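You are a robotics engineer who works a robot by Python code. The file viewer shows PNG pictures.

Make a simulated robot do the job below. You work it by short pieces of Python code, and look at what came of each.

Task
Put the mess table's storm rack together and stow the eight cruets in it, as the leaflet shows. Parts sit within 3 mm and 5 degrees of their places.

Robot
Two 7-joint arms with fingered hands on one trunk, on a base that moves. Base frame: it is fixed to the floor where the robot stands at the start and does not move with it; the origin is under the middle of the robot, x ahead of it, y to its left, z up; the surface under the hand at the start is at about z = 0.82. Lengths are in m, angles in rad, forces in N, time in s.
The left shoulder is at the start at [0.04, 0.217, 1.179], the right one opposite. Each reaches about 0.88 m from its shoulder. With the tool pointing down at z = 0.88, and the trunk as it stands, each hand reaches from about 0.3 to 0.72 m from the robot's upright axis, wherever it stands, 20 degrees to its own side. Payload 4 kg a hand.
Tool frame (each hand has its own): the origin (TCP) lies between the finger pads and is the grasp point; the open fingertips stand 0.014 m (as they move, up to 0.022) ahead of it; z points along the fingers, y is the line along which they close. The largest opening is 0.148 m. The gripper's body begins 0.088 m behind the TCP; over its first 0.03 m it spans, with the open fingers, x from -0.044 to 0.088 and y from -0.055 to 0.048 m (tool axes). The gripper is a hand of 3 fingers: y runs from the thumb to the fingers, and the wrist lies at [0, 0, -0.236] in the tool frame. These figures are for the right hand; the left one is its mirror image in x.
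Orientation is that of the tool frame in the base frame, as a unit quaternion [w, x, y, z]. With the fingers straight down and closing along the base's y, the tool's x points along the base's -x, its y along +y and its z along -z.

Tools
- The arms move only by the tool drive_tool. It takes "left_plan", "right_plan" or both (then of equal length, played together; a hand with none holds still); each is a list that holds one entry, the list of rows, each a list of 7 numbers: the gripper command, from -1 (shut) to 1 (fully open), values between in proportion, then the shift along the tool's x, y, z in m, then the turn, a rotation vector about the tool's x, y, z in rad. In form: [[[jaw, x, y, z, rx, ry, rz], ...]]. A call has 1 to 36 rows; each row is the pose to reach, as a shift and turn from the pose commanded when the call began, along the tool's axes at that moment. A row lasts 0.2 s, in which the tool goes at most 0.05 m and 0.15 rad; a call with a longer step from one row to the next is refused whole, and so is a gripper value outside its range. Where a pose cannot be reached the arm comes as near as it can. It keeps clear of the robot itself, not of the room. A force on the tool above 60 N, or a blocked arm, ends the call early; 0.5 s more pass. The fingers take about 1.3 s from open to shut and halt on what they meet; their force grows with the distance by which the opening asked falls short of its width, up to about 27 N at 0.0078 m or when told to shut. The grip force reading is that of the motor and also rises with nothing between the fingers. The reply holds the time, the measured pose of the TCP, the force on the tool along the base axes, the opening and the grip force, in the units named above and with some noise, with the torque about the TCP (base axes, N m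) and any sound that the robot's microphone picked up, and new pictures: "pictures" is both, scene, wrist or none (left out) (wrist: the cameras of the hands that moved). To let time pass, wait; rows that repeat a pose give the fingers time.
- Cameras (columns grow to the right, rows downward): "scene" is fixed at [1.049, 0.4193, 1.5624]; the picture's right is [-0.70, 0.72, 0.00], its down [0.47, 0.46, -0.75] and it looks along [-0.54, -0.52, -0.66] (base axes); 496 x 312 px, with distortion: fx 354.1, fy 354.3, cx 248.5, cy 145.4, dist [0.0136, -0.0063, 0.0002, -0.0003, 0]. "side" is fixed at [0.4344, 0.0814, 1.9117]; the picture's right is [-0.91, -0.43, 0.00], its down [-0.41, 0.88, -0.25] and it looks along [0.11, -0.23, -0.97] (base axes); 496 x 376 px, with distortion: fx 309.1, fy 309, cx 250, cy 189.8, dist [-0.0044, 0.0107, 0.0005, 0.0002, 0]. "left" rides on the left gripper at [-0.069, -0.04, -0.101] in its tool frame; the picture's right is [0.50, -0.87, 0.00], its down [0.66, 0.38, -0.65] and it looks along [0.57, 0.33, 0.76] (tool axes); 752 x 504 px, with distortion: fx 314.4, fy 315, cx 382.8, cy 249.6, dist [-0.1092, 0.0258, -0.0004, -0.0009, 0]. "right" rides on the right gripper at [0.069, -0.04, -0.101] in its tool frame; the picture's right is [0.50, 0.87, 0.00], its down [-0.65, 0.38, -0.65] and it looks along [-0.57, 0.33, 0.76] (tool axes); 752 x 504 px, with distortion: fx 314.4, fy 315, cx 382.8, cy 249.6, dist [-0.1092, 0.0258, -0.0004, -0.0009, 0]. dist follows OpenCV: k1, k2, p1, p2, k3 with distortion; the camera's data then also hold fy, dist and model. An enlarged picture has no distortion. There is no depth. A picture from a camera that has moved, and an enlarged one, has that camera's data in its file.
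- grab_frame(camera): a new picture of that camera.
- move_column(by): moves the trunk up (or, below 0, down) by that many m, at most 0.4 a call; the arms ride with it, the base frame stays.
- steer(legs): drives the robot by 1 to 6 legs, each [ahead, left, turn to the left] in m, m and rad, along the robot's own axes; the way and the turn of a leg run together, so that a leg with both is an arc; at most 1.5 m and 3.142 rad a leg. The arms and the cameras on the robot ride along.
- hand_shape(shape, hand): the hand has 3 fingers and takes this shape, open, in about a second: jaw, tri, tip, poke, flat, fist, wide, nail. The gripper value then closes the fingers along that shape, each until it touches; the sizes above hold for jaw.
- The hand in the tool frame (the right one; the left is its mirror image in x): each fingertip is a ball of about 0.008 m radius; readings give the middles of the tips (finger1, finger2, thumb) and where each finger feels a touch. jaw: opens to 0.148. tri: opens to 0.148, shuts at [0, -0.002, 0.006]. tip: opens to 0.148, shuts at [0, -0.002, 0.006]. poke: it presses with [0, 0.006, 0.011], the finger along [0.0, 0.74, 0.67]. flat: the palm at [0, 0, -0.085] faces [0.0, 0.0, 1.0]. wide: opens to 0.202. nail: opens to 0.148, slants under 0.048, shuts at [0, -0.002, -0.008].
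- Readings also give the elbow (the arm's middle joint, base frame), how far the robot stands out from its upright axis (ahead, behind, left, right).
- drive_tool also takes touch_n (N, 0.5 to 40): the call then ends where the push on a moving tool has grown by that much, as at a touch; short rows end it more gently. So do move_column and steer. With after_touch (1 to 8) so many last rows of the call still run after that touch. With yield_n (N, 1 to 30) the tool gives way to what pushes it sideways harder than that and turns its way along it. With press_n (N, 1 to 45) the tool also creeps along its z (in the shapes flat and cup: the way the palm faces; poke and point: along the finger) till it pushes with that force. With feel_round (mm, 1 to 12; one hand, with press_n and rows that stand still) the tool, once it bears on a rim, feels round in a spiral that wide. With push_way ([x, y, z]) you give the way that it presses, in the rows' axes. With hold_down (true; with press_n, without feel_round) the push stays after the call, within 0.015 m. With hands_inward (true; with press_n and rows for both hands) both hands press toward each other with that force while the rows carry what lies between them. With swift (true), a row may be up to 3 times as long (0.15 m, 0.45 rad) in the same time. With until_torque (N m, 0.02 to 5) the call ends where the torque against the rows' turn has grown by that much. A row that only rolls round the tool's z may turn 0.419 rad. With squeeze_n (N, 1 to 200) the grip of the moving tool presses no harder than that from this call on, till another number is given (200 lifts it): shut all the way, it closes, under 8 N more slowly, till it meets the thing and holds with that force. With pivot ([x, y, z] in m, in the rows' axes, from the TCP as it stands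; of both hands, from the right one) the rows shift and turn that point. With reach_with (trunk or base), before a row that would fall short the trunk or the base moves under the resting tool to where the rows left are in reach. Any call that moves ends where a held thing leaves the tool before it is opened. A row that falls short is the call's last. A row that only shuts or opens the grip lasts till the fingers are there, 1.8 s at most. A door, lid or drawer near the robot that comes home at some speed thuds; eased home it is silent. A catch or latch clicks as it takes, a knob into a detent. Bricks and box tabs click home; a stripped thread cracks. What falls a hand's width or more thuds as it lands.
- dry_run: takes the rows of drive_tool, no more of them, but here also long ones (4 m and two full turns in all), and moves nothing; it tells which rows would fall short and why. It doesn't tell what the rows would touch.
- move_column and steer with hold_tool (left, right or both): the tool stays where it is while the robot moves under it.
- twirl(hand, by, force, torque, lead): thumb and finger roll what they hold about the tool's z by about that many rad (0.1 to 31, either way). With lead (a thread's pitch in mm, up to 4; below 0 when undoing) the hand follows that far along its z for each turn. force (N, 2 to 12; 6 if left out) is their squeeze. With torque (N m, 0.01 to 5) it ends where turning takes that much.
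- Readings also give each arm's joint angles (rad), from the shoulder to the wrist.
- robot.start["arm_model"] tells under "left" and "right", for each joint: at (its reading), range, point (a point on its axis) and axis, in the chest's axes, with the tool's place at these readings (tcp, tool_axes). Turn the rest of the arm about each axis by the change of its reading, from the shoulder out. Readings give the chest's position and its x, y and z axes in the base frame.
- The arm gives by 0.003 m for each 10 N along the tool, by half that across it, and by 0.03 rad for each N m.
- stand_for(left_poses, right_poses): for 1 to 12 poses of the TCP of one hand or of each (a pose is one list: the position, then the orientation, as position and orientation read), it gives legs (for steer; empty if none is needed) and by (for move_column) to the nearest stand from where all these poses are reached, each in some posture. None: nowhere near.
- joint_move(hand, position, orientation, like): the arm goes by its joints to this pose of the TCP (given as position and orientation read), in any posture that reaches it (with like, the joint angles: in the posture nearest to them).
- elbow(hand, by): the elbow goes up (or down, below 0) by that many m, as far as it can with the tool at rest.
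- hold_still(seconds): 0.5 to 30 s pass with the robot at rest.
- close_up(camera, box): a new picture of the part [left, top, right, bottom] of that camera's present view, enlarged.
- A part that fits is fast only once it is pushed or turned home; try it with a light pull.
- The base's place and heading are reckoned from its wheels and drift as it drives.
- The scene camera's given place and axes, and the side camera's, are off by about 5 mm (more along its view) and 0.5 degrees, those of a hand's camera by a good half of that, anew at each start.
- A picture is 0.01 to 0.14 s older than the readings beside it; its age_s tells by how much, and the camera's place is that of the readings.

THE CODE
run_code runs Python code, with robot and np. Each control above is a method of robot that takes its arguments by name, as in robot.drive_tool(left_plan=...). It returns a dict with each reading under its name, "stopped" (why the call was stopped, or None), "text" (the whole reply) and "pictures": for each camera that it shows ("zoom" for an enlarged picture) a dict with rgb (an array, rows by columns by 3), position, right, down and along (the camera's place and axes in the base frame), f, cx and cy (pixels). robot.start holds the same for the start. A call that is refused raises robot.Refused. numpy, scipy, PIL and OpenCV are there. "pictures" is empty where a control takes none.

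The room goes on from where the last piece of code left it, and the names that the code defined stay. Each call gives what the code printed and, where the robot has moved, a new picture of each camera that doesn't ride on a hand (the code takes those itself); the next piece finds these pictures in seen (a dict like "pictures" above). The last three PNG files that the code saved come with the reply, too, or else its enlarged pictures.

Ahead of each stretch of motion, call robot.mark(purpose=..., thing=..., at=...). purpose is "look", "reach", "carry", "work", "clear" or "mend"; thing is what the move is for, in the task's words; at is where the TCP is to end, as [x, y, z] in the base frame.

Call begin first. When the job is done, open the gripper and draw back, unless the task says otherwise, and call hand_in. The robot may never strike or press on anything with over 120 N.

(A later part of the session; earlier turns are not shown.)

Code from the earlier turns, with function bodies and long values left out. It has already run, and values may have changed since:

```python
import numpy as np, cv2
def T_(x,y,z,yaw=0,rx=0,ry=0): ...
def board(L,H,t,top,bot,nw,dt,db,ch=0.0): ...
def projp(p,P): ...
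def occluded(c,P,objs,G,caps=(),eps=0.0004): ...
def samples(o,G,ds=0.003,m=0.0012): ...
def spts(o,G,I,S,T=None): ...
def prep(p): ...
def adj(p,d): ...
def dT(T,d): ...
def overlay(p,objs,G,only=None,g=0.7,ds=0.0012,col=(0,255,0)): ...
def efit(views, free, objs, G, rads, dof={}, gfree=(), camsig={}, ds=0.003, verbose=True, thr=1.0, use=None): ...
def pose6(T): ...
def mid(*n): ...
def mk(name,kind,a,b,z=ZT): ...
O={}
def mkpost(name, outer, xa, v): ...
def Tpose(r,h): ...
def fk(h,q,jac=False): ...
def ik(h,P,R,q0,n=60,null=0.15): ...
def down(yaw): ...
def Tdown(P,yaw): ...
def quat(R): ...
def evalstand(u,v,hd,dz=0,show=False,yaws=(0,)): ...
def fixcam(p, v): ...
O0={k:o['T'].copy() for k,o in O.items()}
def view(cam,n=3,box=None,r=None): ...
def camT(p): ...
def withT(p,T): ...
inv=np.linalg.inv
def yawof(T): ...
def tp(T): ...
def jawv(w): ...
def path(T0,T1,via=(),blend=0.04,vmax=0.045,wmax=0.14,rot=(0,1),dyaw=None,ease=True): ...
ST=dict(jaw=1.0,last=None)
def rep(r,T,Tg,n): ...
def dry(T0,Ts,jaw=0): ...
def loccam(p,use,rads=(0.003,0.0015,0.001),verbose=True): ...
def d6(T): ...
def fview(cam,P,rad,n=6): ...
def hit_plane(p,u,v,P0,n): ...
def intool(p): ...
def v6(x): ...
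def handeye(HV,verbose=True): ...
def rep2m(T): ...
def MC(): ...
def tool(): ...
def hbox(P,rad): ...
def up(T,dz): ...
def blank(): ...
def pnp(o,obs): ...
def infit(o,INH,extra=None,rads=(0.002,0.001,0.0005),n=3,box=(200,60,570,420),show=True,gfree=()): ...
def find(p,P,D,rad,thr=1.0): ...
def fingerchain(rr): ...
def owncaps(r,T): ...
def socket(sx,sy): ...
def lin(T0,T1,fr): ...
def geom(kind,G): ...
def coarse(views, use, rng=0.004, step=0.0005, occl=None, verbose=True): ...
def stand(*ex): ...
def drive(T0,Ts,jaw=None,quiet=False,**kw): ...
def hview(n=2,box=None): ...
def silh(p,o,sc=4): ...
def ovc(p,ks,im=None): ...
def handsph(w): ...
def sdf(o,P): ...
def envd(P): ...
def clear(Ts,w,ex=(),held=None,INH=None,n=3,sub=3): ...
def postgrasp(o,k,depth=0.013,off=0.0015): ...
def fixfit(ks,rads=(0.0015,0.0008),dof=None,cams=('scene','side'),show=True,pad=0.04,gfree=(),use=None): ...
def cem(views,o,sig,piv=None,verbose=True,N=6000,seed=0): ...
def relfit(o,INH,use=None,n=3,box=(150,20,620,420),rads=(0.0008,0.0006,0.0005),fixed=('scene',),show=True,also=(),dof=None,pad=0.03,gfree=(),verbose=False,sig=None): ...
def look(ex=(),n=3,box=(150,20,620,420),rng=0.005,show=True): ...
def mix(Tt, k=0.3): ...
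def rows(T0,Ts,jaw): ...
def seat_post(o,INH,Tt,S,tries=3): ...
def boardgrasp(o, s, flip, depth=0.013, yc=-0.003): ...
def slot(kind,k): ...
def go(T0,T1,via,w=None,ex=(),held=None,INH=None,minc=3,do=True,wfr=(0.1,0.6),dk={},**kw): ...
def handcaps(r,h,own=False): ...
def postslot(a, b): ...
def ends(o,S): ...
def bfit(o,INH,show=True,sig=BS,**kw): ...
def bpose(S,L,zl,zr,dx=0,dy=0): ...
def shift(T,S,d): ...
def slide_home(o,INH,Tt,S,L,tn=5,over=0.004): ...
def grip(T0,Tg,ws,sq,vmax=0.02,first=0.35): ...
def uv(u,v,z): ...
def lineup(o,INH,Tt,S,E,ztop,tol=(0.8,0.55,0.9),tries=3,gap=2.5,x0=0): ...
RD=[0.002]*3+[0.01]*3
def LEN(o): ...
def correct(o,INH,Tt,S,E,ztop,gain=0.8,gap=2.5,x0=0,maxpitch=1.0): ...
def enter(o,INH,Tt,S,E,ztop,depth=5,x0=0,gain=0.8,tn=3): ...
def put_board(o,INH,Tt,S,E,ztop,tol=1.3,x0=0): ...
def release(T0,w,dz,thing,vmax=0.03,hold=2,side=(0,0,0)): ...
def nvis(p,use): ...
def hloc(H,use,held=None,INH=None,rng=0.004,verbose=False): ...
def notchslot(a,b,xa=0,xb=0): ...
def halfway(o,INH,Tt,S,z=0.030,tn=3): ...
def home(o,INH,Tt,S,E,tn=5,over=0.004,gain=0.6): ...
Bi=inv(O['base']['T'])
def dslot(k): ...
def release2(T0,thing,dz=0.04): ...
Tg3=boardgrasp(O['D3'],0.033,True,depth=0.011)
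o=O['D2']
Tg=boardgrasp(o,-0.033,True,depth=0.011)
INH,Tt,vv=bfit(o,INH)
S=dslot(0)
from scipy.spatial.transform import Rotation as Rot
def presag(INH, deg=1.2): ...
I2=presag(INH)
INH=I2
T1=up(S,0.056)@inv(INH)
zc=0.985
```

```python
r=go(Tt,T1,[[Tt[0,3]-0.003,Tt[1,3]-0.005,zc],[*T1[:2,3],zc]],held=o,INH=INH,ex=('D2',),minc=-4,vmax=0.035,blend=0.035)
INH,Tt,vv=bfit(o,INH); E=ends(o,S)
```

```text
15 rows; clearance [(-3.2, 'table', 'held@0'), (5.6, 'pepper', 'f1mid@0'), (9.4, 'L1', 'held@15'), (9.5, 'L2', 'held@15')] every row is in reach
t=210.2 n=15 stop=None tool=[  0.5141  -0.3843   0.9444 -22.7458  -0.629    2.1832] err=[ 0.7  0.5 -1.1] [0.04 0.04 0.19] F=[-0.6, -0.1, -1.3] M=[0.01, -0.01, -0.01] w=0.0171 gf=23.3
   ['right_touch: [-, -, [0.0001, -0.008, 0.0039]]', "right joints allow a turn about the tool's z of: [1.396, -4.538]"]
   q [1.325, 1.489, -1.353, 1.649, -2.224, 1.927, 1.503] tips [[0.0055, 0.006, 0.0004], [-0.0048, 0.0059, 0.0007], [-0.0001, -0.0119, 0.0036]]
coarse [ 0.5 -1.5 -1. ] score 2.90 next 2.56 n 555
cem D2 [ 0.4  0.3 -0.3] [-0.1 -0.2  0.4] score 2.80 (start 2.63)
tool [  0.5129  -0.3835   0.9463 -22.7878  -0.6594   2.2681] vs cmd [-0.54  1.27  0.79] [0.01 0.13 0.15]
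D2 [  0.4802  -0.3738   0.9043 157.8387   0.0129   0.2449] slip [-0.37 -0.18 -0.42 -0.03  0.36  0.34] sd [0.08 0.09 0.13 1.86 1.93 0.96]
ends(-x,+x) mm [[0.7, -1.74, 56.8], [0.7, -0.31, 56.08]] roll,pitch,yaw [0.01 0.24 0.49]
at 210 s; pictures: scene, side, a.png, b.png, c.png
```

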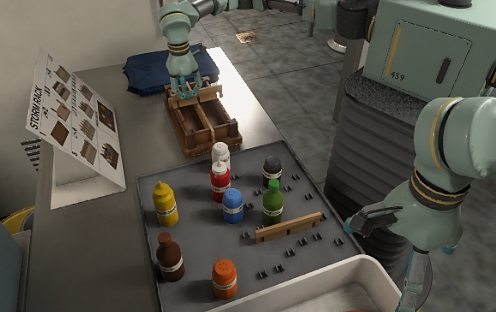

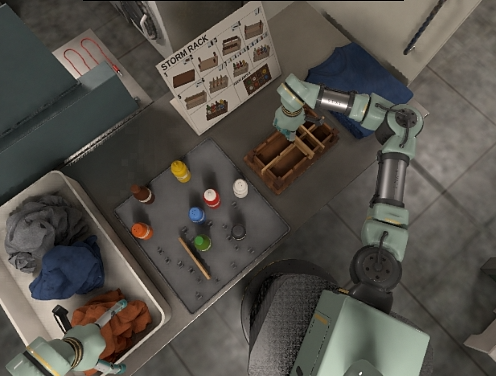

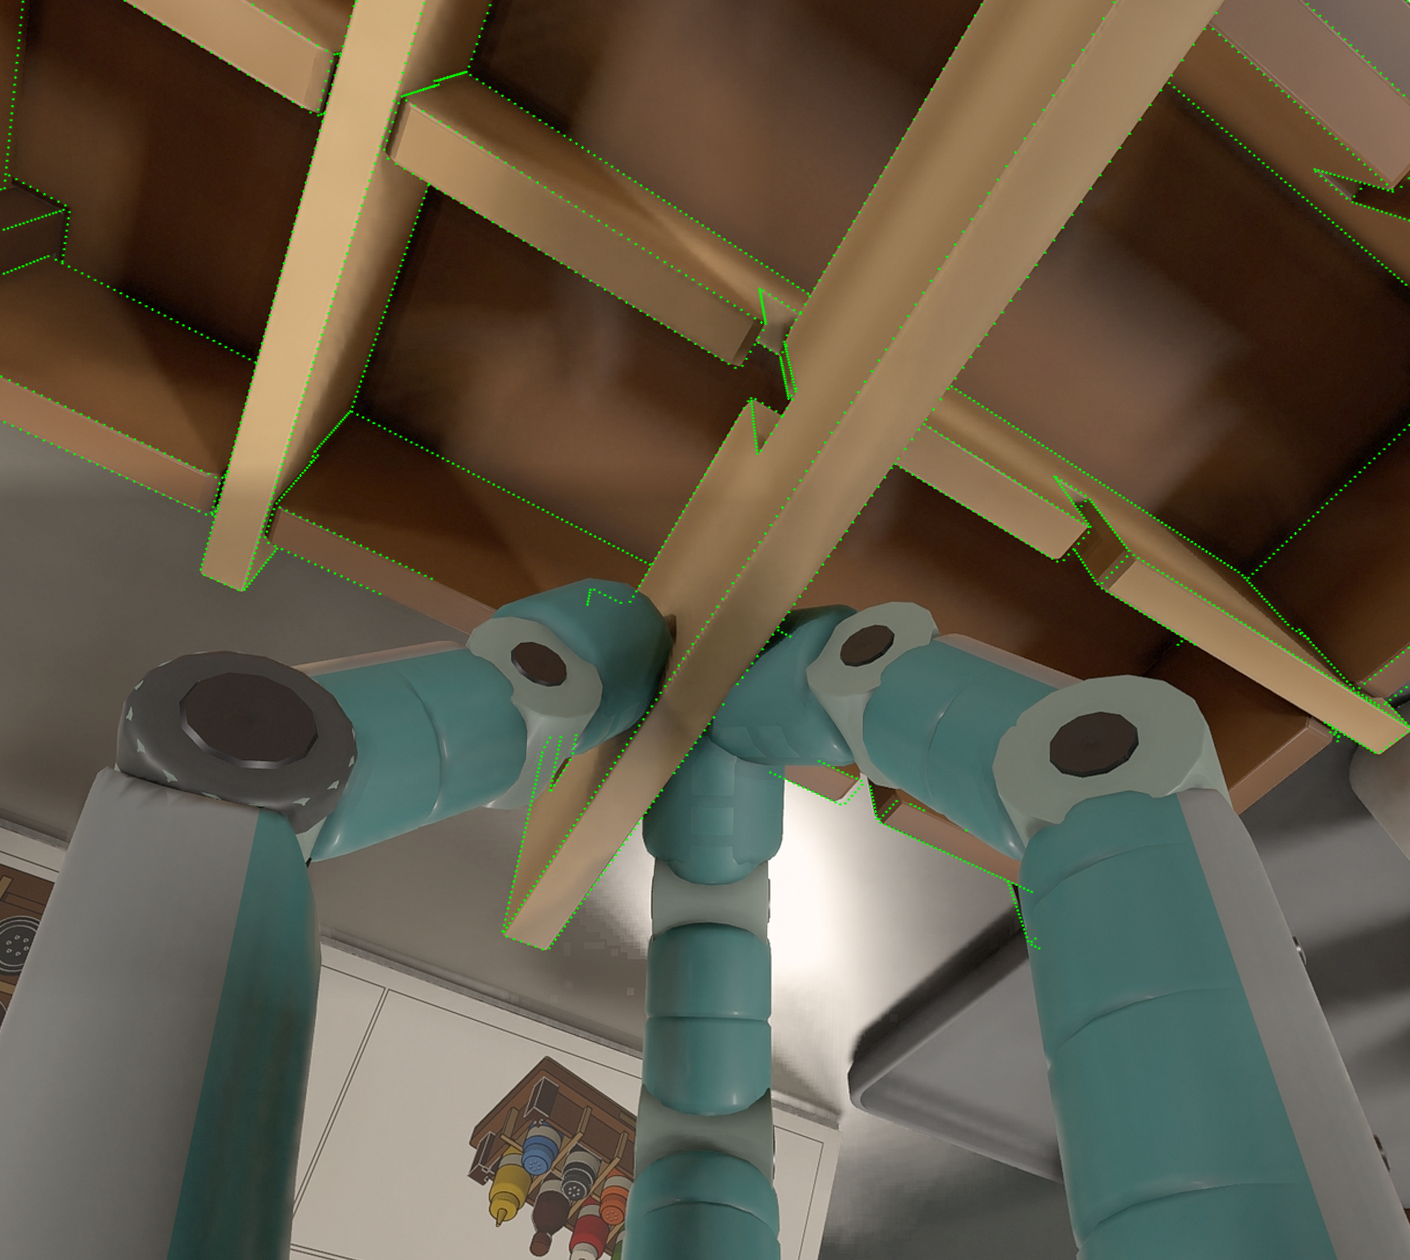

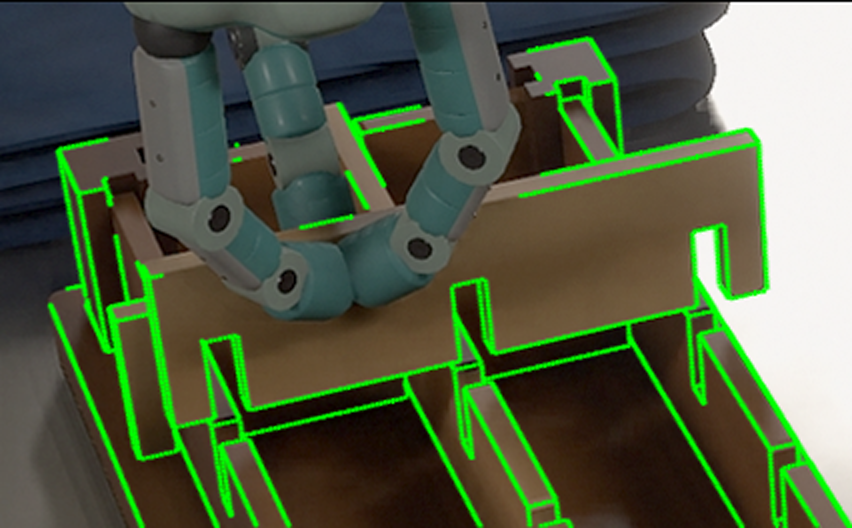

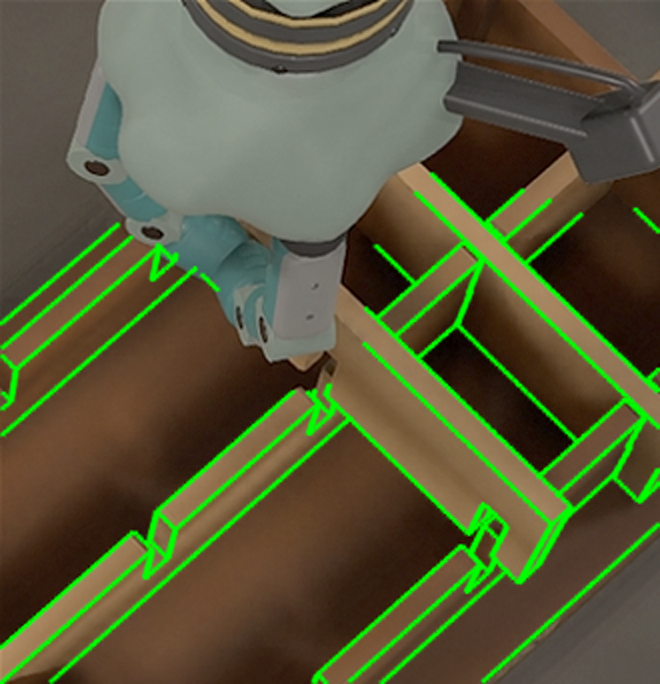

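```python
S2=S@T_(0.0004,-0.0006,0,0)
INH,Tt,E=halfway(o,INH,Tt,S2); E=ends(o,S)
if abs(E[:,0]).max()<1.0 and abs(E[:,1]).max()<1.2 and abs(E[:,2].mean()-30)<2.5:
    INH,Tt,E=home(o,INH,Tt,S,E,tn=4,over=0.001)
else: blank()
```

```text
t=211.8 n=6 stop=None tool=[  0.5126  -0.3857   0.9165 -23.2534  -0.5063   2.4209] err=[-0.5 -1.3 -3.2] [ 0.03 -0.07  0.02] F=[0.2, 0.4, -0.1] M=[-0.02, -0.01, -0.02] w=0.0171 gf=24.2
   ['right_touch: [-, -, [-0.0001, -0.0072, 0.0041]]', "right joints allow a turn about the tool's z of: [1.396, -4.538]"]
   q [1.262, 1.484, -1.37, 1.637, -2.182, 1.817, 1.56] tips [[0.0055, 0.006, 0.0004], [-0.0048, 0.0059, 0.0007], [-0.0001, -0.0119, 0.0036]]
coarse [0.5 0.5 0.5] score 3.09 next 2.66 n 458
cem D2 [-0.   0.1 -0.1] [-0.3  0.  -0. ] score 2.82 (start 2.81)
tool [  0.5123  -0.3849   0.9194 -23.2532  -0.5957   2.2548] vs cmd [-0.8  -0.52 -0.33] [-0.06 -0.24  0.02]
D2 [  0.4797  -0.3748   0.8772 157.4005  -0.0058   0.2662] slip [-0.02 -0.02 -0.19  0.03  0.02  0.03] sd [0.09 0.09 0.13 1.96 2.15 1.02]
ends(-x,+x) mm [[0.33, 0.68, 29.73], [0.33, 0.83, 28.95]] roll,pitch,yaw [-0.01  0.27  0.05]
ends(-x,+x) mm [[0.73, 0.08, 29.73], [0.73, 0.23, 28.95]] roll,pitch,yaw [-0.01  0.27  0.05]
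t=214.4 n=9 stop=stopped in row 9 (right hand): the force on the tool changed by as much as was asked; the commanded pose now lies on the row's line, as far along as the tool got tool=[  0.5145  -0.3869   0.8898 -23.265   -0.4722   2.4088] err=[ 1.7 -1.9  0.8] [ 0.12  0.15 -0.02] F=[-0.5, -0.6, -0.3] M=[0.03, 0.01, -0.01] w=0.0171 gf=23.9
   ['right_touch: [-, -, [-0.0001, -0.0073, 0.0038]]', "right joints allow a turn about the tool's z of: [1.396, -4.538]", "stopped in row 9 (right hand): the force on the tool changed by as much as was asked; the commanded pose now lies on the row's line, as far along as the tool got"]
   q [1.197, 1.468, -1.386, 1.614, -2.145, 1.709, 1.606] tips [[0.0055, 0.006, 0.0004], [-0.0048, 0.0059, 0.0007], [-0.0001, -0.0119, 0.0036]]
coarse [ 1.5 -1.5  0. ] score 2.81 next 2.30 n 345
cem D2 [-0.3 -0.   0.4] [ 0.1  0.1 -0.1] score 2.88 (start 2.83)
tool [  0.5131  -0.3854   0.8897 -23.2049  -0.5936   2.297 ] vs cmd [-1.41  1.46 -0.1 ] [-0.12 -0.11  0.06]
D2 [  0.4802  -0.3753   0.8478 157.3896  -0.0199   0.0307] slip [ 0.23 -0.01  0.24 -0.03 -0.19 -0.06] sd [0.1  0.1  0.13 2.08 2.37 1.18]
ends(-x,+x) mm [[0.06, 0.33, -0.01], [0.06, 0.45, -0.1]] roll,pitch,yaw [-0.02  0.03  0.04]
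at 214 s; pictures: scene, side, a.png, b.png, c.png
```

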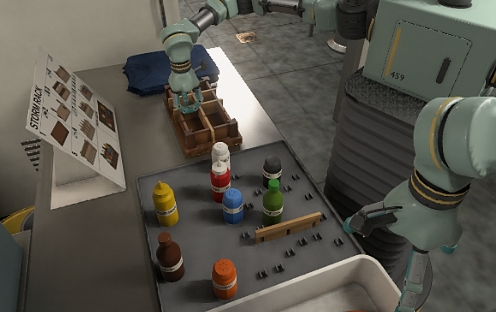

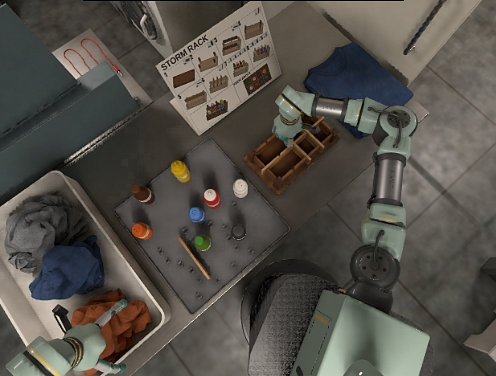

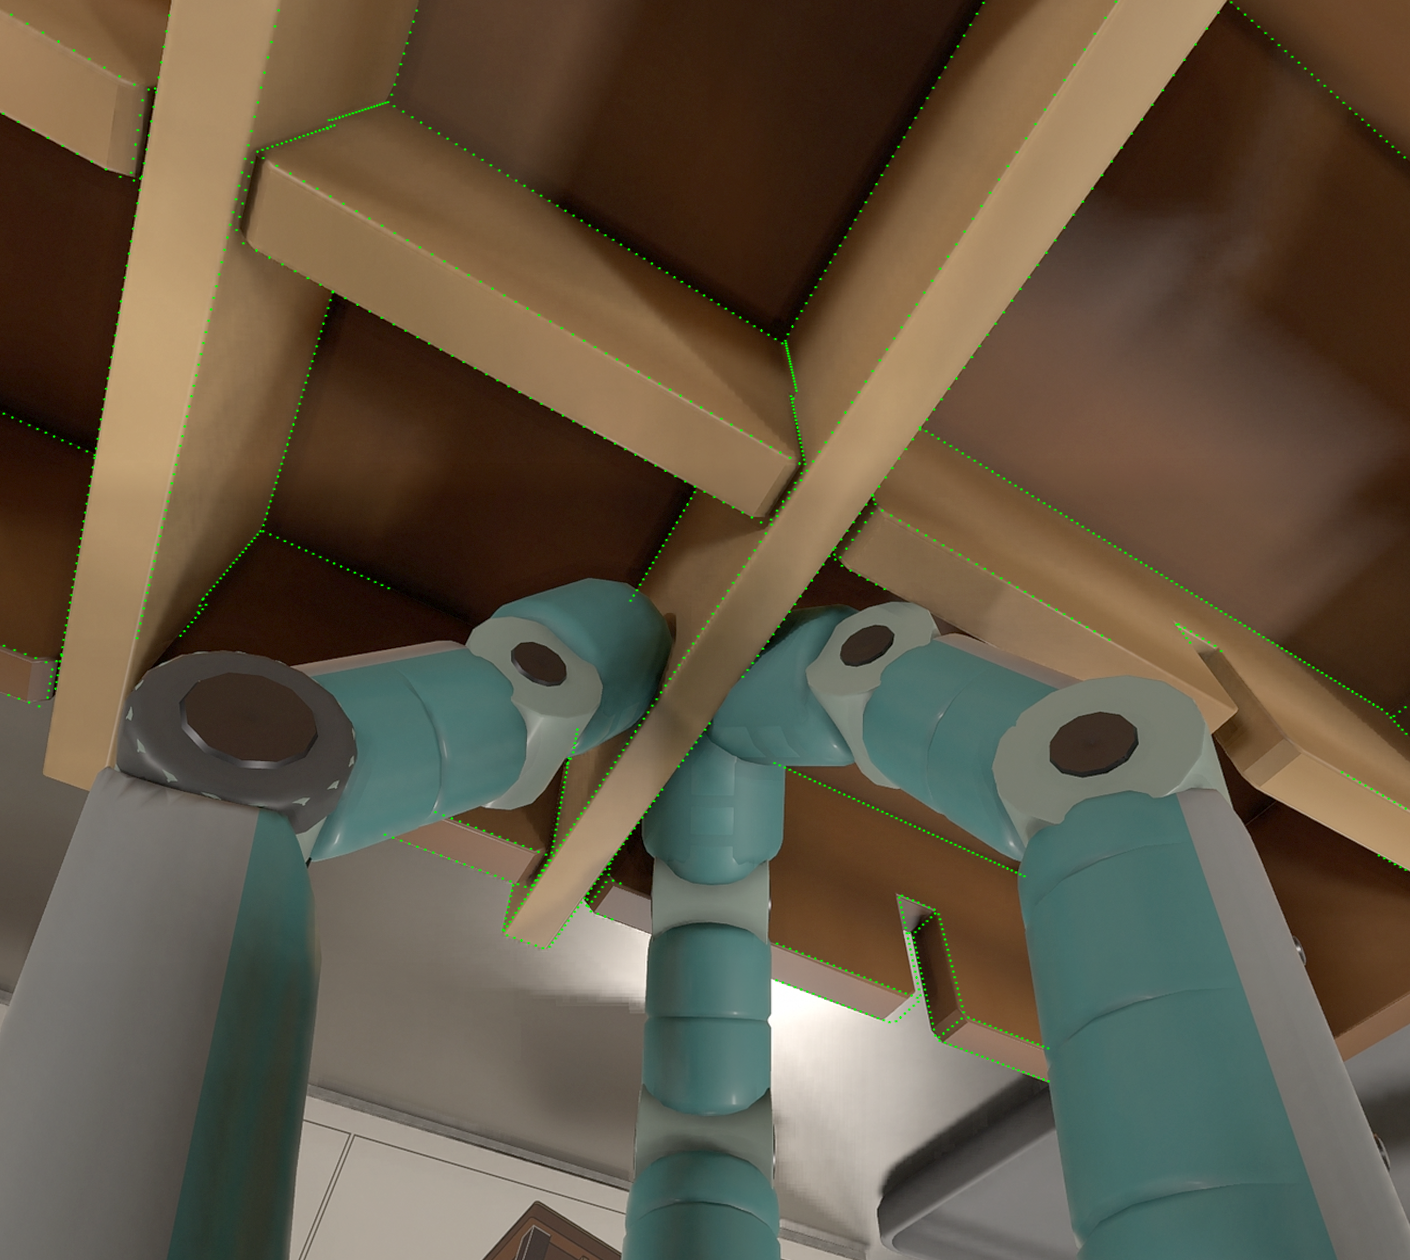

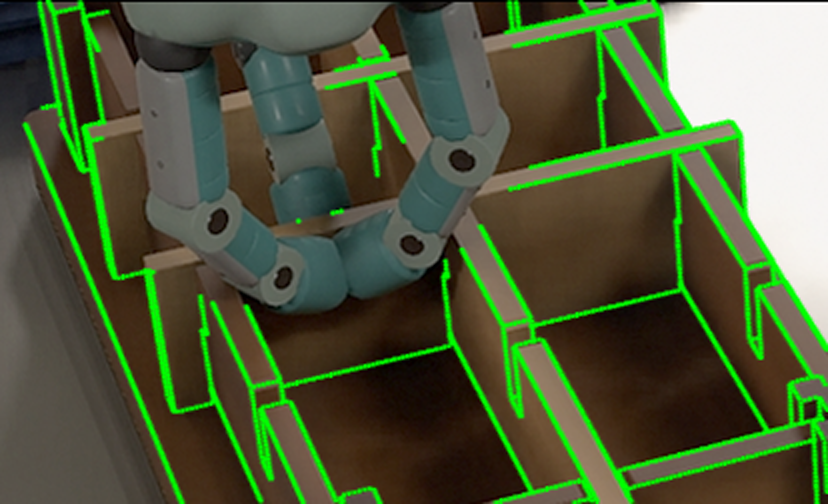

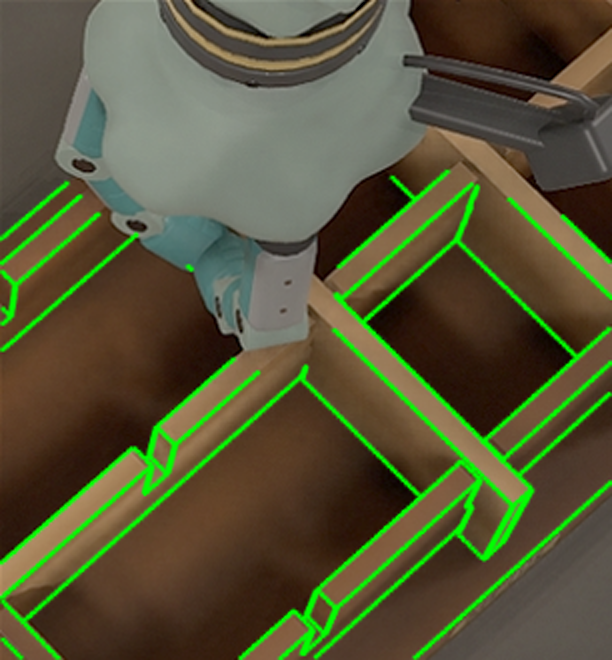

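```python
r=release2(Tt,'cross divider')
Tt,h=look(show=False)
o=O['D3']; Tg=boardgrasp(o,0.033,True,depth=0.011); T1=up(Tg,0.026)
print(tp(Tg), clear([up(Tg,0.05),Tg],0.030,ex=('D3',),n=3))
robot.mark(purpose='reach',thing='cross divider',at=Tg[:3,3].tolist())
r=go(Tt,T1,[[Tt[0,3],Tt[1,3]+0.02,0.975],[0.53,-0.05,0.995],[Tg[0,3]-0.008,Tg[1,3]+0.004,1.0]],w=0.030,rot=(0.05,0.8),blend=0.05)
print(r['right_elbow'])
Tt,h=look()
```

```text
coarse [ 1.  -0.5  1.5] score 2.85 next 2.57 n 625
tool [  0.5118  -0.3851   0.9285 -23.0505  -0.4687   1.987 ] vs cmd [-1.3  0.3 -1.2]
[  0.5914   0.1459   0.8684 -26.4534   0.       0.    ] [(16.7, 'oil', 'thprox@1'), (26.4, 'table', 'f1tip@1'), (82.6, 'pepper', 'thprox@1')]
17 rows; clearance [(9.4, 'D3', 'f1tip@17'), (19.6, 'D2', 'f2tip@0'), (19.7, 'L1', 'f2tip@0'), (20.1, 'SP', 'f1tip@0')] every row is in reach
t=220.3 n=17 stop=None tool=[  0.5952   0.1464   0.8938 -26.8286  -0.2657   0.4914] err=[ 3.9  0.5 -0.6] [-0.27  0.49 -0.38] F=[-0.1, -0.2, 0.1] M=[-0.02, 0.01, -0.02] w=0.0302 gf=0.0
   ["right joints allow a turn about the tool's z of: [0.524, -6.109]"]
   q [1.251, 0.326, -1.363, 1.794, -2.597, 2.157, 2.704] tips [[0.0192, 0.0102, 0.0064], [-0.0188, 0.012, 0.0055], [-0.0003, -0.0237, 0.0056]]
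[0.5196, -0.1204, 1.0998]
coarse [-2.5  1.5 -3. ] score 2.73 next 2.59 n 224
tool [  0.5945   0.1447   0.8962 -26.8328   0.0471   0.1523] vs cmd [ 3.1 -1.2  1.9]
at 220 s; pictures: scene, side, a.png
```

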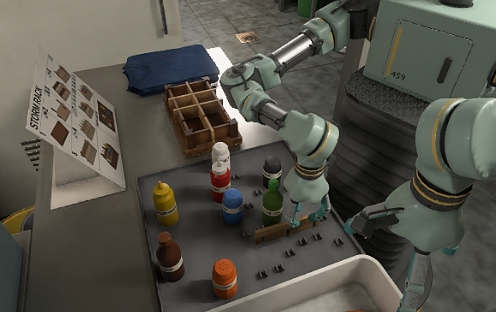

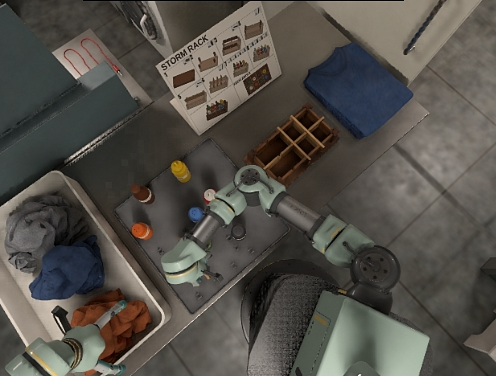

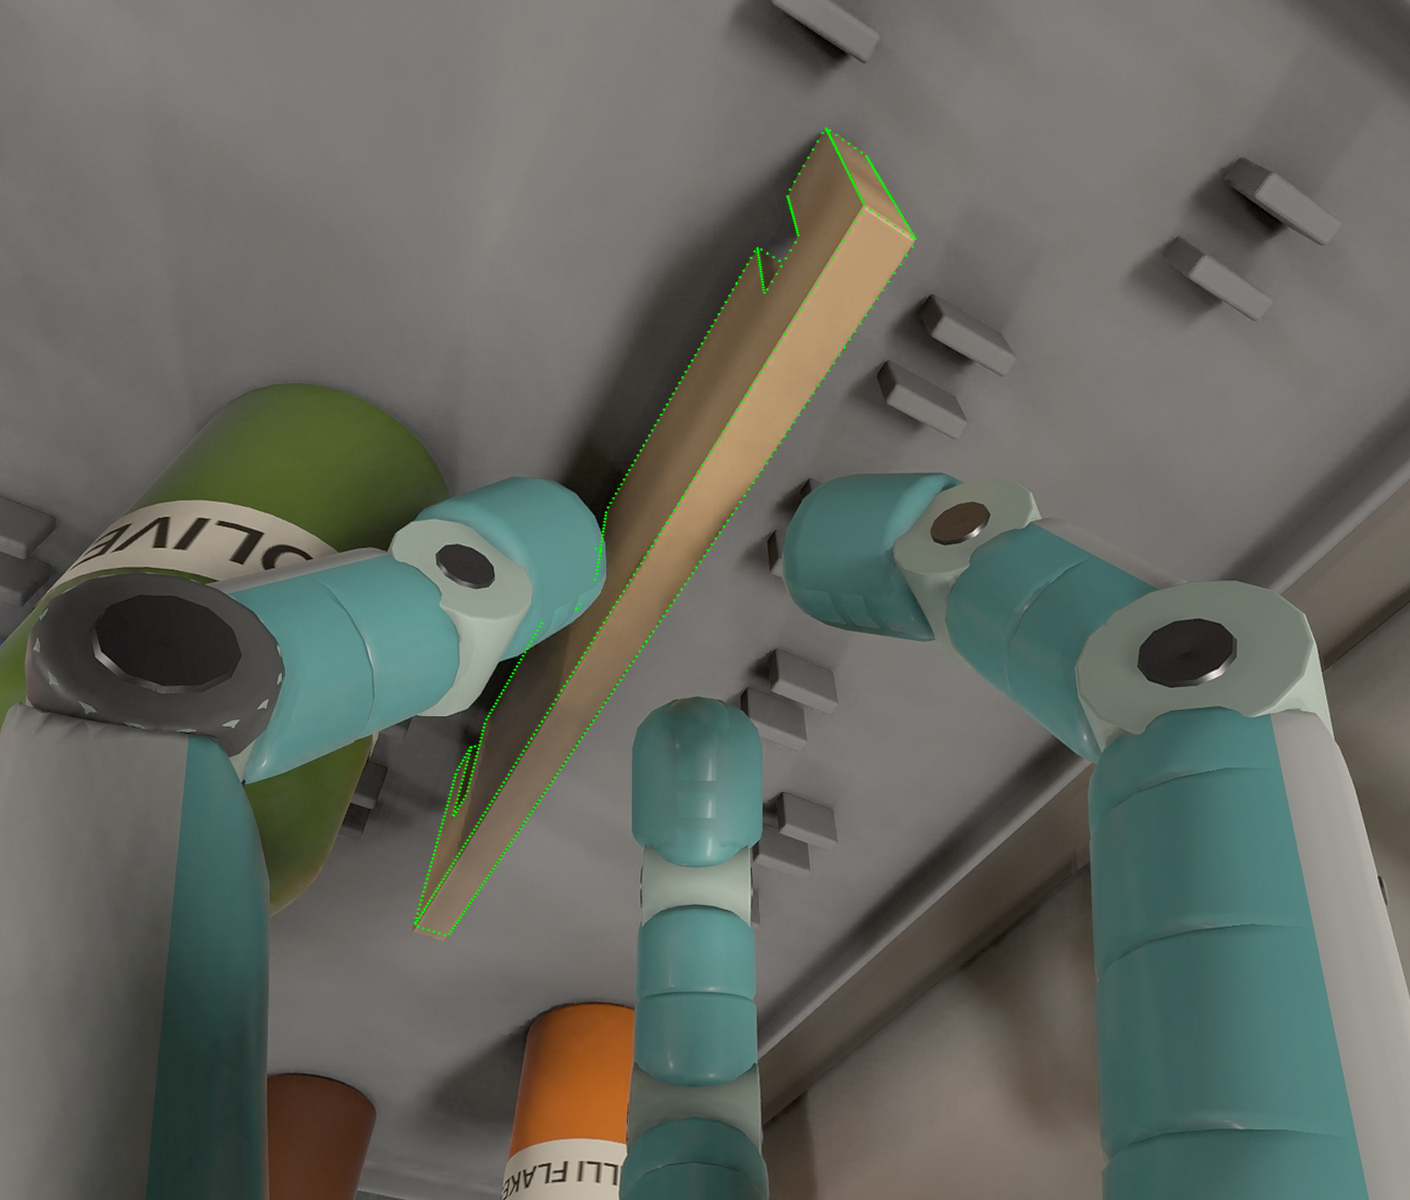

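```python
r=grip(mix(Tt,0.5),Tg,[0.021,0.014,0.004],24)
Tt=Tg.copy(); INH=inv(Tt)@o['T']
INH,Tt,vv=bfit(o,INH); print((INH[:3,3]*1000).round(1)); blank()
```

```text
t=222.9 n=7 stop=None tool=[  0.5949   0.1463   0.8661 -26.9658  -0.2307   0.5046] err=[ 3.5  0.4 -2.2] [-0.23  0.5  -0.51] F=[-0.3, -0.8, 0.0] M=[0.01, 0.0, -0.02] w=0.0209 gf=23.9
   ['right_mean force: [-0.19, -0.01, 0.05]', 'right_touch: [-, -, [0.0001, -0.008, 0.0031]]', "right joints allow a turn about the tool's z of: [0.524, -6.109]"]
   q [1.201, 0.328, -1.379, 1.775, -2.625, 2.112, 2.705] tips [[0.0059, 0.0049, 0.0007], [-0.0055, 0.0058, -0.0004], [0.0001, -0.0132, 0.0029]]
no reference in view
cem D3 [-0.9 -1.3  2.3] [ 0.9 -0.9  0.2] score 2.34 (start 1.76)
tool [  0.5905   0.1451   0.8698 -26.8429  -0.0291   0.156 ] vs cmd [-0.9  -0.83  1.38] [-0.03  0.16 -0.39]
D3 [  0.619    0.1276   0.8268 153.5857  -0.7201  -0.2025] slip [-0.42 -0.31 -0.61 -0.82 -0.08  0.43] sd [0.34 0.31 0.59 2.86 2.81 1.81]
[-33.4  -2.7  42.9]
at 223 s; pictures: scene, side, b.png, c.png, a.png
```

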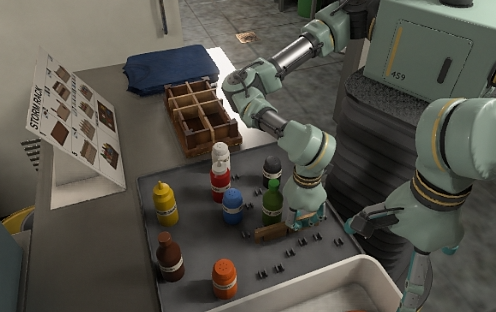

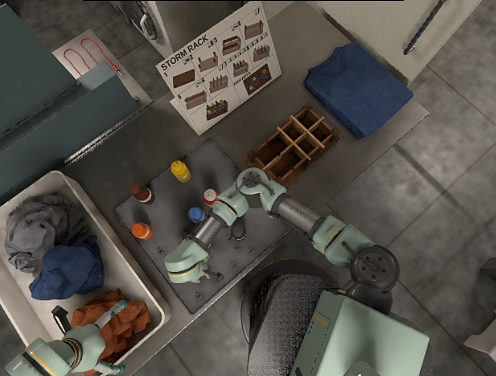

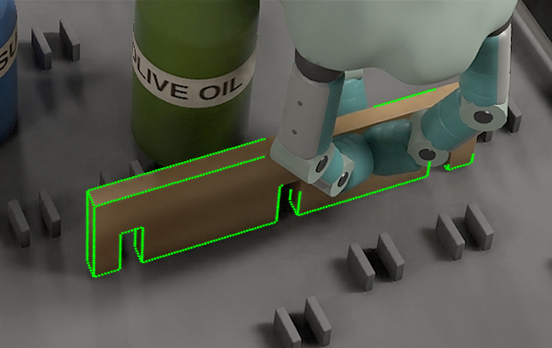

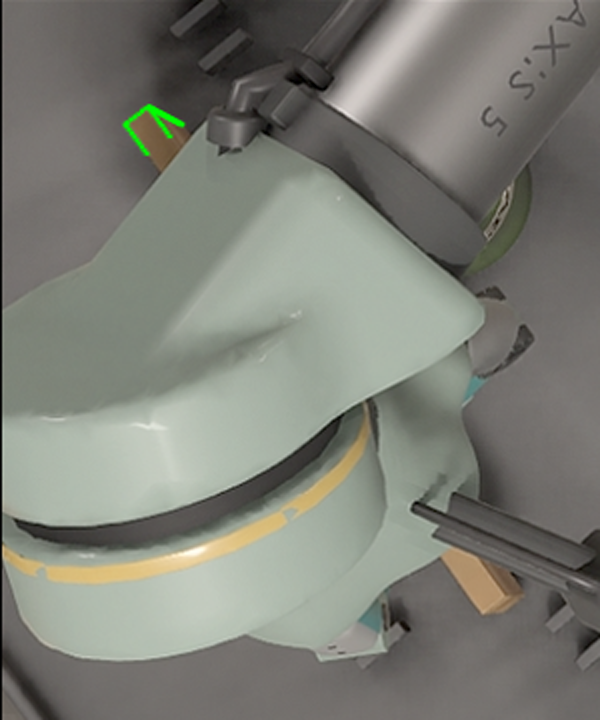

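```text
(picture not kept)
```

```python
vv=fixfit(['D2','L1','L2','SP'],dof={k:RD for k in ['D2','L1','L2','SP']},show=False)
for k in ['D2','L1','L2','SP']: print(k, (Bi@O[k]['T'])[:3,3].round(4)*1000, pose6(Bi@O[k]['T'])[3:].round(2))
S=dslot(-1)
robot.mark(purpose='carry',thing='cross divider',at=(S@inv(INH))[:3,3].tolist())
INH=presag(INH,1.4)
T1=up(S,0.056)@inv(INH)
r=go(Tt,T1,[[Tt[0,3]+0.002,Tt[1,3]+0.004,1.04],[0.52,-0.10,1.03],[*T1[:2,3],1.0]],held=o,INH=INH,ex=('D3',),minc=-4,vmax=0.038,blend=0.04)
INH,Tt,vv=bfit(o,INH); E=ends(o,S)
```

```text
D2/scene n277 0.08 | D2/side n315 0.06 | L1/scene n303 0.10 | L1/side n372 0.09 | L2/scene n260 0.21 | L2/side n391 0.10 | SP/scene n422 0.10 | SP/side n422 0.08
D2 [0.6 0.3 0.7] [-89.97   0.29   0.04]
L1 [ 0.6 68.5  0.7] [ 0.15  0.21 -0.06]
L2 [  0.7 -67.2   0.8] [ 0.22 -0.05 -0.1 ]
SP [0.7 0.6 0.7] [ 0.19  0.05 -0.11]
20 rows; clearance [(-3.3, 'table', 'held@0'), (9.5, 'L1', 'held@20'), (9.5, 'L2', 'held@20'), (9.6, 'SP', 'held@20')] every row is in reach
t=227.9 n=20 stop=None tool=[  0.4836  -0.2997   0.9432 -23.305   -1.2626  -0.5268] err=[ 6.5 -3.4 -3.4] [ 0.07  0.51 -0.09] F=[-0.7, 0.7, 0.5] M=[0.01, 0.05, 0.01] w=0.02 gf=23.4
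   ['right_touch: [-, -, [-0.0002, -0.008, 0.0031]]', "right joints allow a turn about the tool's z of: [1.047, -4.887]"]
   q [1.278, 1.546, -1.34, 2.042, -2.213, 1.834, 1.895] tips [[0.0059, 0.0049, 0.0007], [-0.0048, 0.0048, -0.0001], [0.0001, -0.0132, 0.0029]]
coarse [ 1.  -1.5  2.5] score 1.91 next 1.78 n 606
cem D3 [ 3.2 -1.6  1.8] [-0.3 -0.3 -0. ] score 2.51 (start 1.54)
tool [  0.476   -0.2947   0.9441 -23.1409  -1.2997  -0.9692] vs cmd [-1.08  1.51 -2.51] [0.03 0.07 0.08]
D3 [  0.5093  -0.3129   0.9035 157.4137   0.1229   0.2654] slip [-4.24  0.33  2.2   0.12  0.35  0.13] sd [0.09 0.09 0.12 2.45 1.81 1.09]
ends(-x,+x) mm [[-2.61, -1.0, 56.02], [-2.62, -0.4, 55.24]] roll,pitch,yaw [0.12 0.27 0.21]
at 228 s; pictures: scene, side, a.png, b.png, c.png
```

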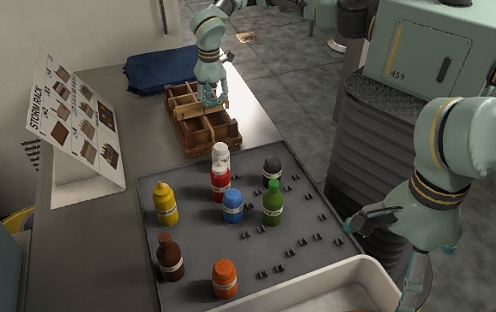

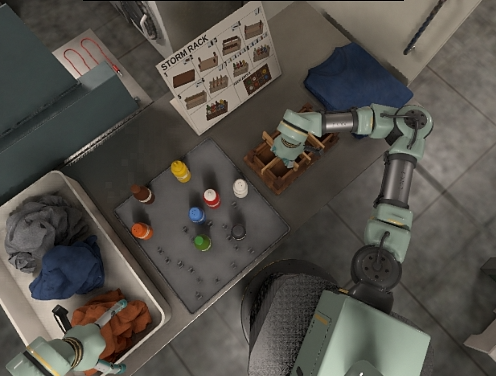

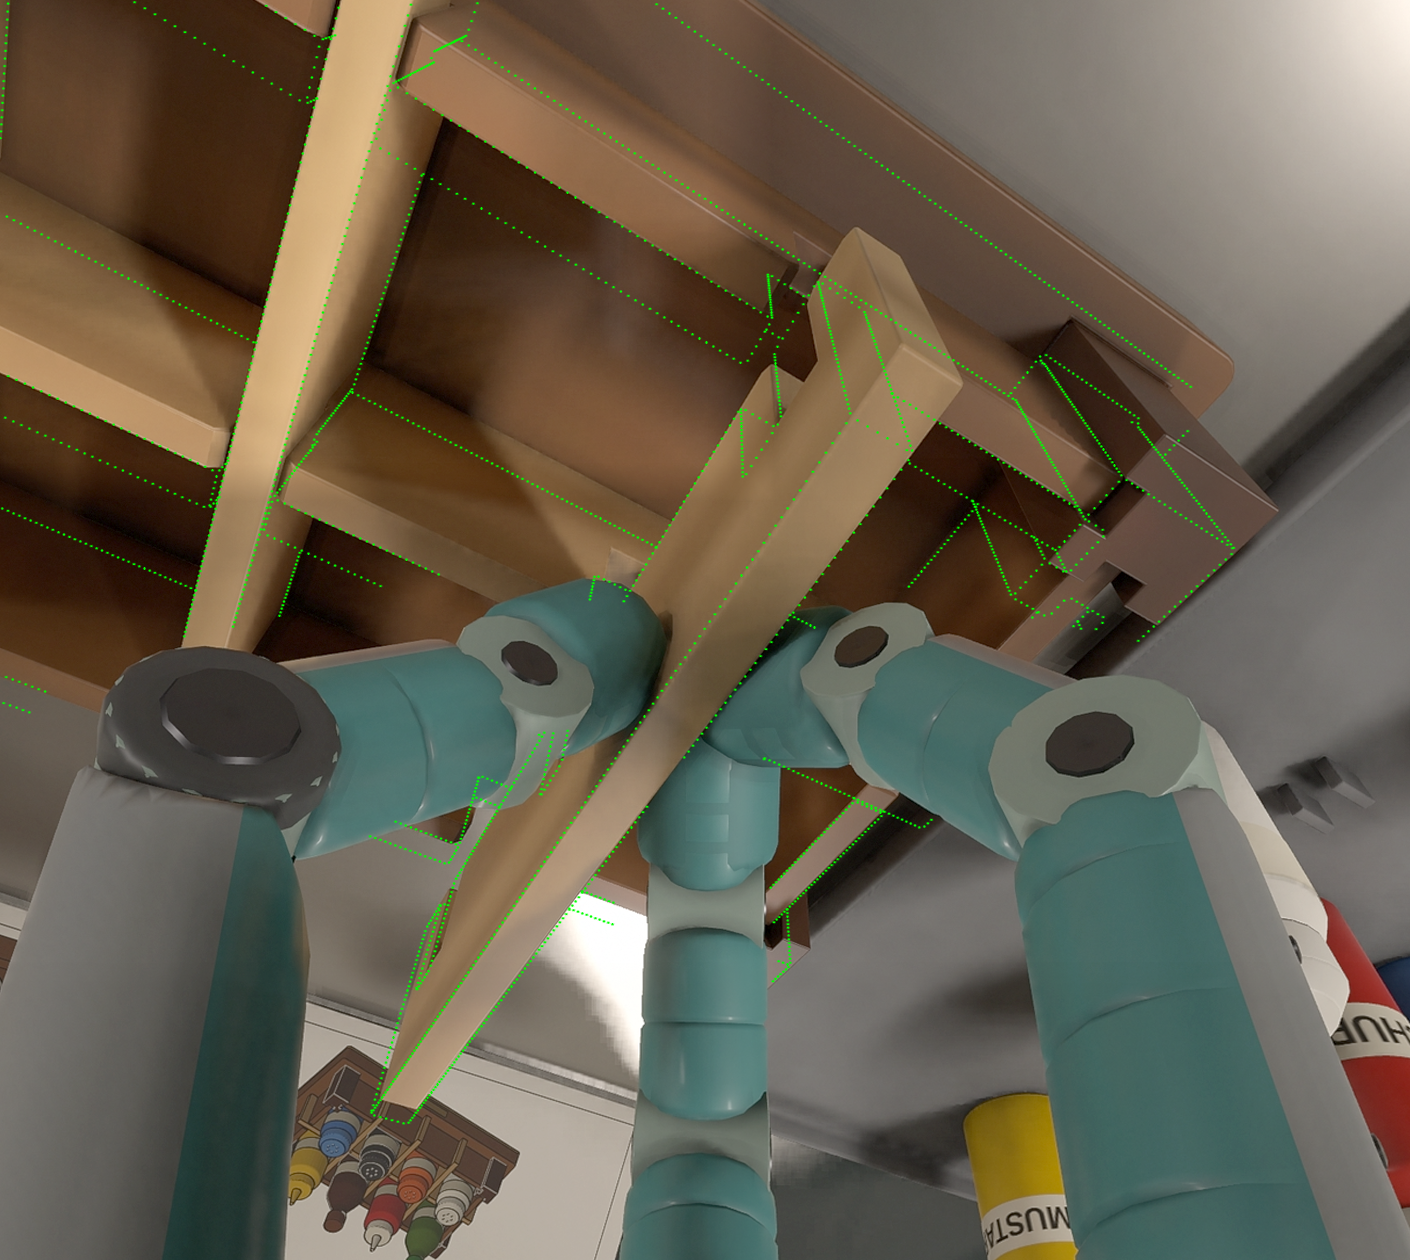

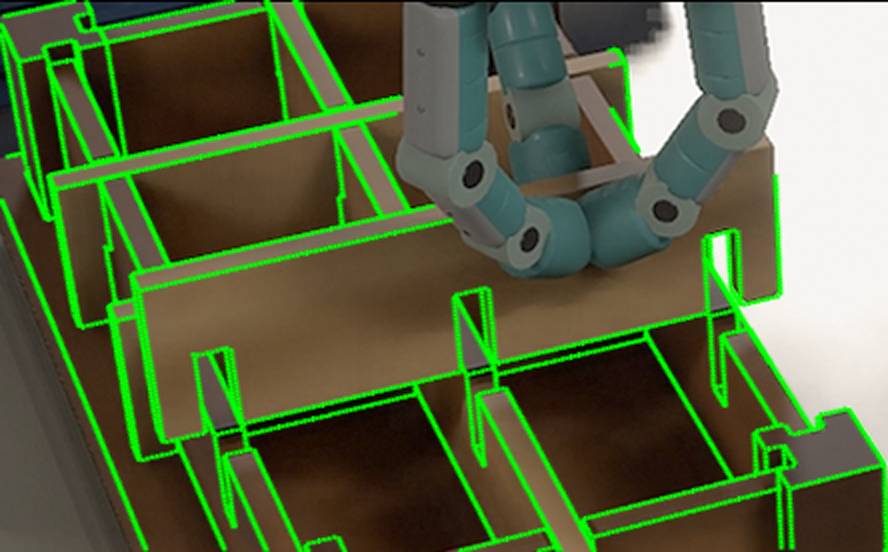

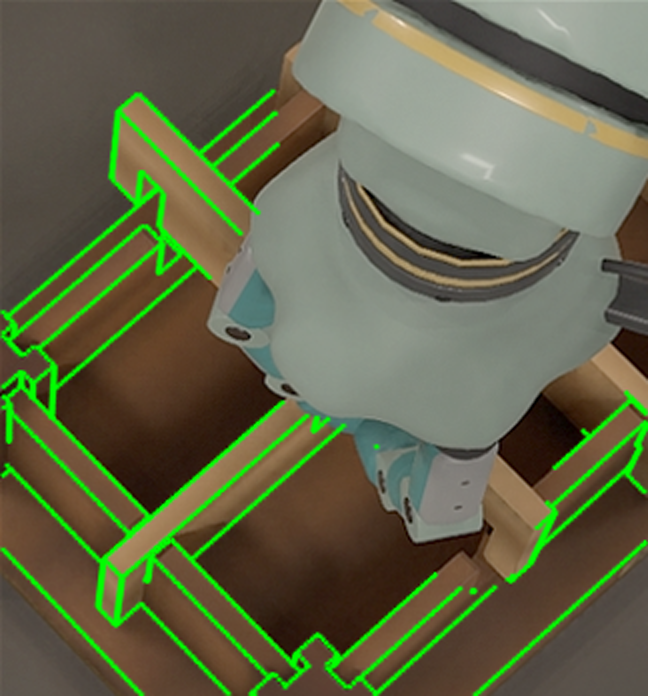

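```python
cmd0=ST['cmd'].copy()
I0=inv(Tg)@O0['D3']; I0[:3,3]=[-0.0334,-0.0027,0.0429]; I0=presag(I0,1.4)
Tt,h=look(ex=('D3',),rng=0.010,show=False)
ST['cmd']=Tt.copy()
INH,Tt,vv=bfit(o,I0); E=ends(o,S); ST['cmd']=cmd0; print(tp(Tt),tp(cmd0),(INH[:3,3]*1000).round(1))
```

```text
coarse [-6.5  2.   3.5] score 2.73 next 2.51 n 576
tool [  0.4837  -0.2978   0.9437 -23.3592  -1.4565  -0.7442] vs cmd [ 6.6 -1.5 -2.9]
coarse [0. 0. 0.] score 2.95 next 2.55 n 597
cem D3 [-4.4  0.8  1.7] [ 0.3 -0.9  0.3] score 2.67 (start 1.62)
tool [  0.4838  -0.2976   0.9438 -23.2943  -1.5063  -0.5491] vs cmd [0.06 0.17 0.14] [-0.05  0.2   0.06]
D3 [  0.5092  -0.313    0.9035 157.1545   0.3617   0.1059] slip [ 3.81  0.51  2.61 -0.8   0.41  0.45] sd [0.07 0.08 0.11 2.05 1.61 0.78]
ends(-x,+x) mm [[-2.56, -0.5, 55.75], [-2.56, -0.65, 55.44]] roll,pitch,yaw [ 0.36  0.11 -0.05]
[  0.4838  -0.2976   0.9438 -23.2943  -1.5063  -0.5491] [  0.4771  -0.2963   0.9466 -23.2209  -1.3331  -1.0405] [-28.6  -3.2  41. ]
at 228 s; pictures: a.png, b.png, c.png
```

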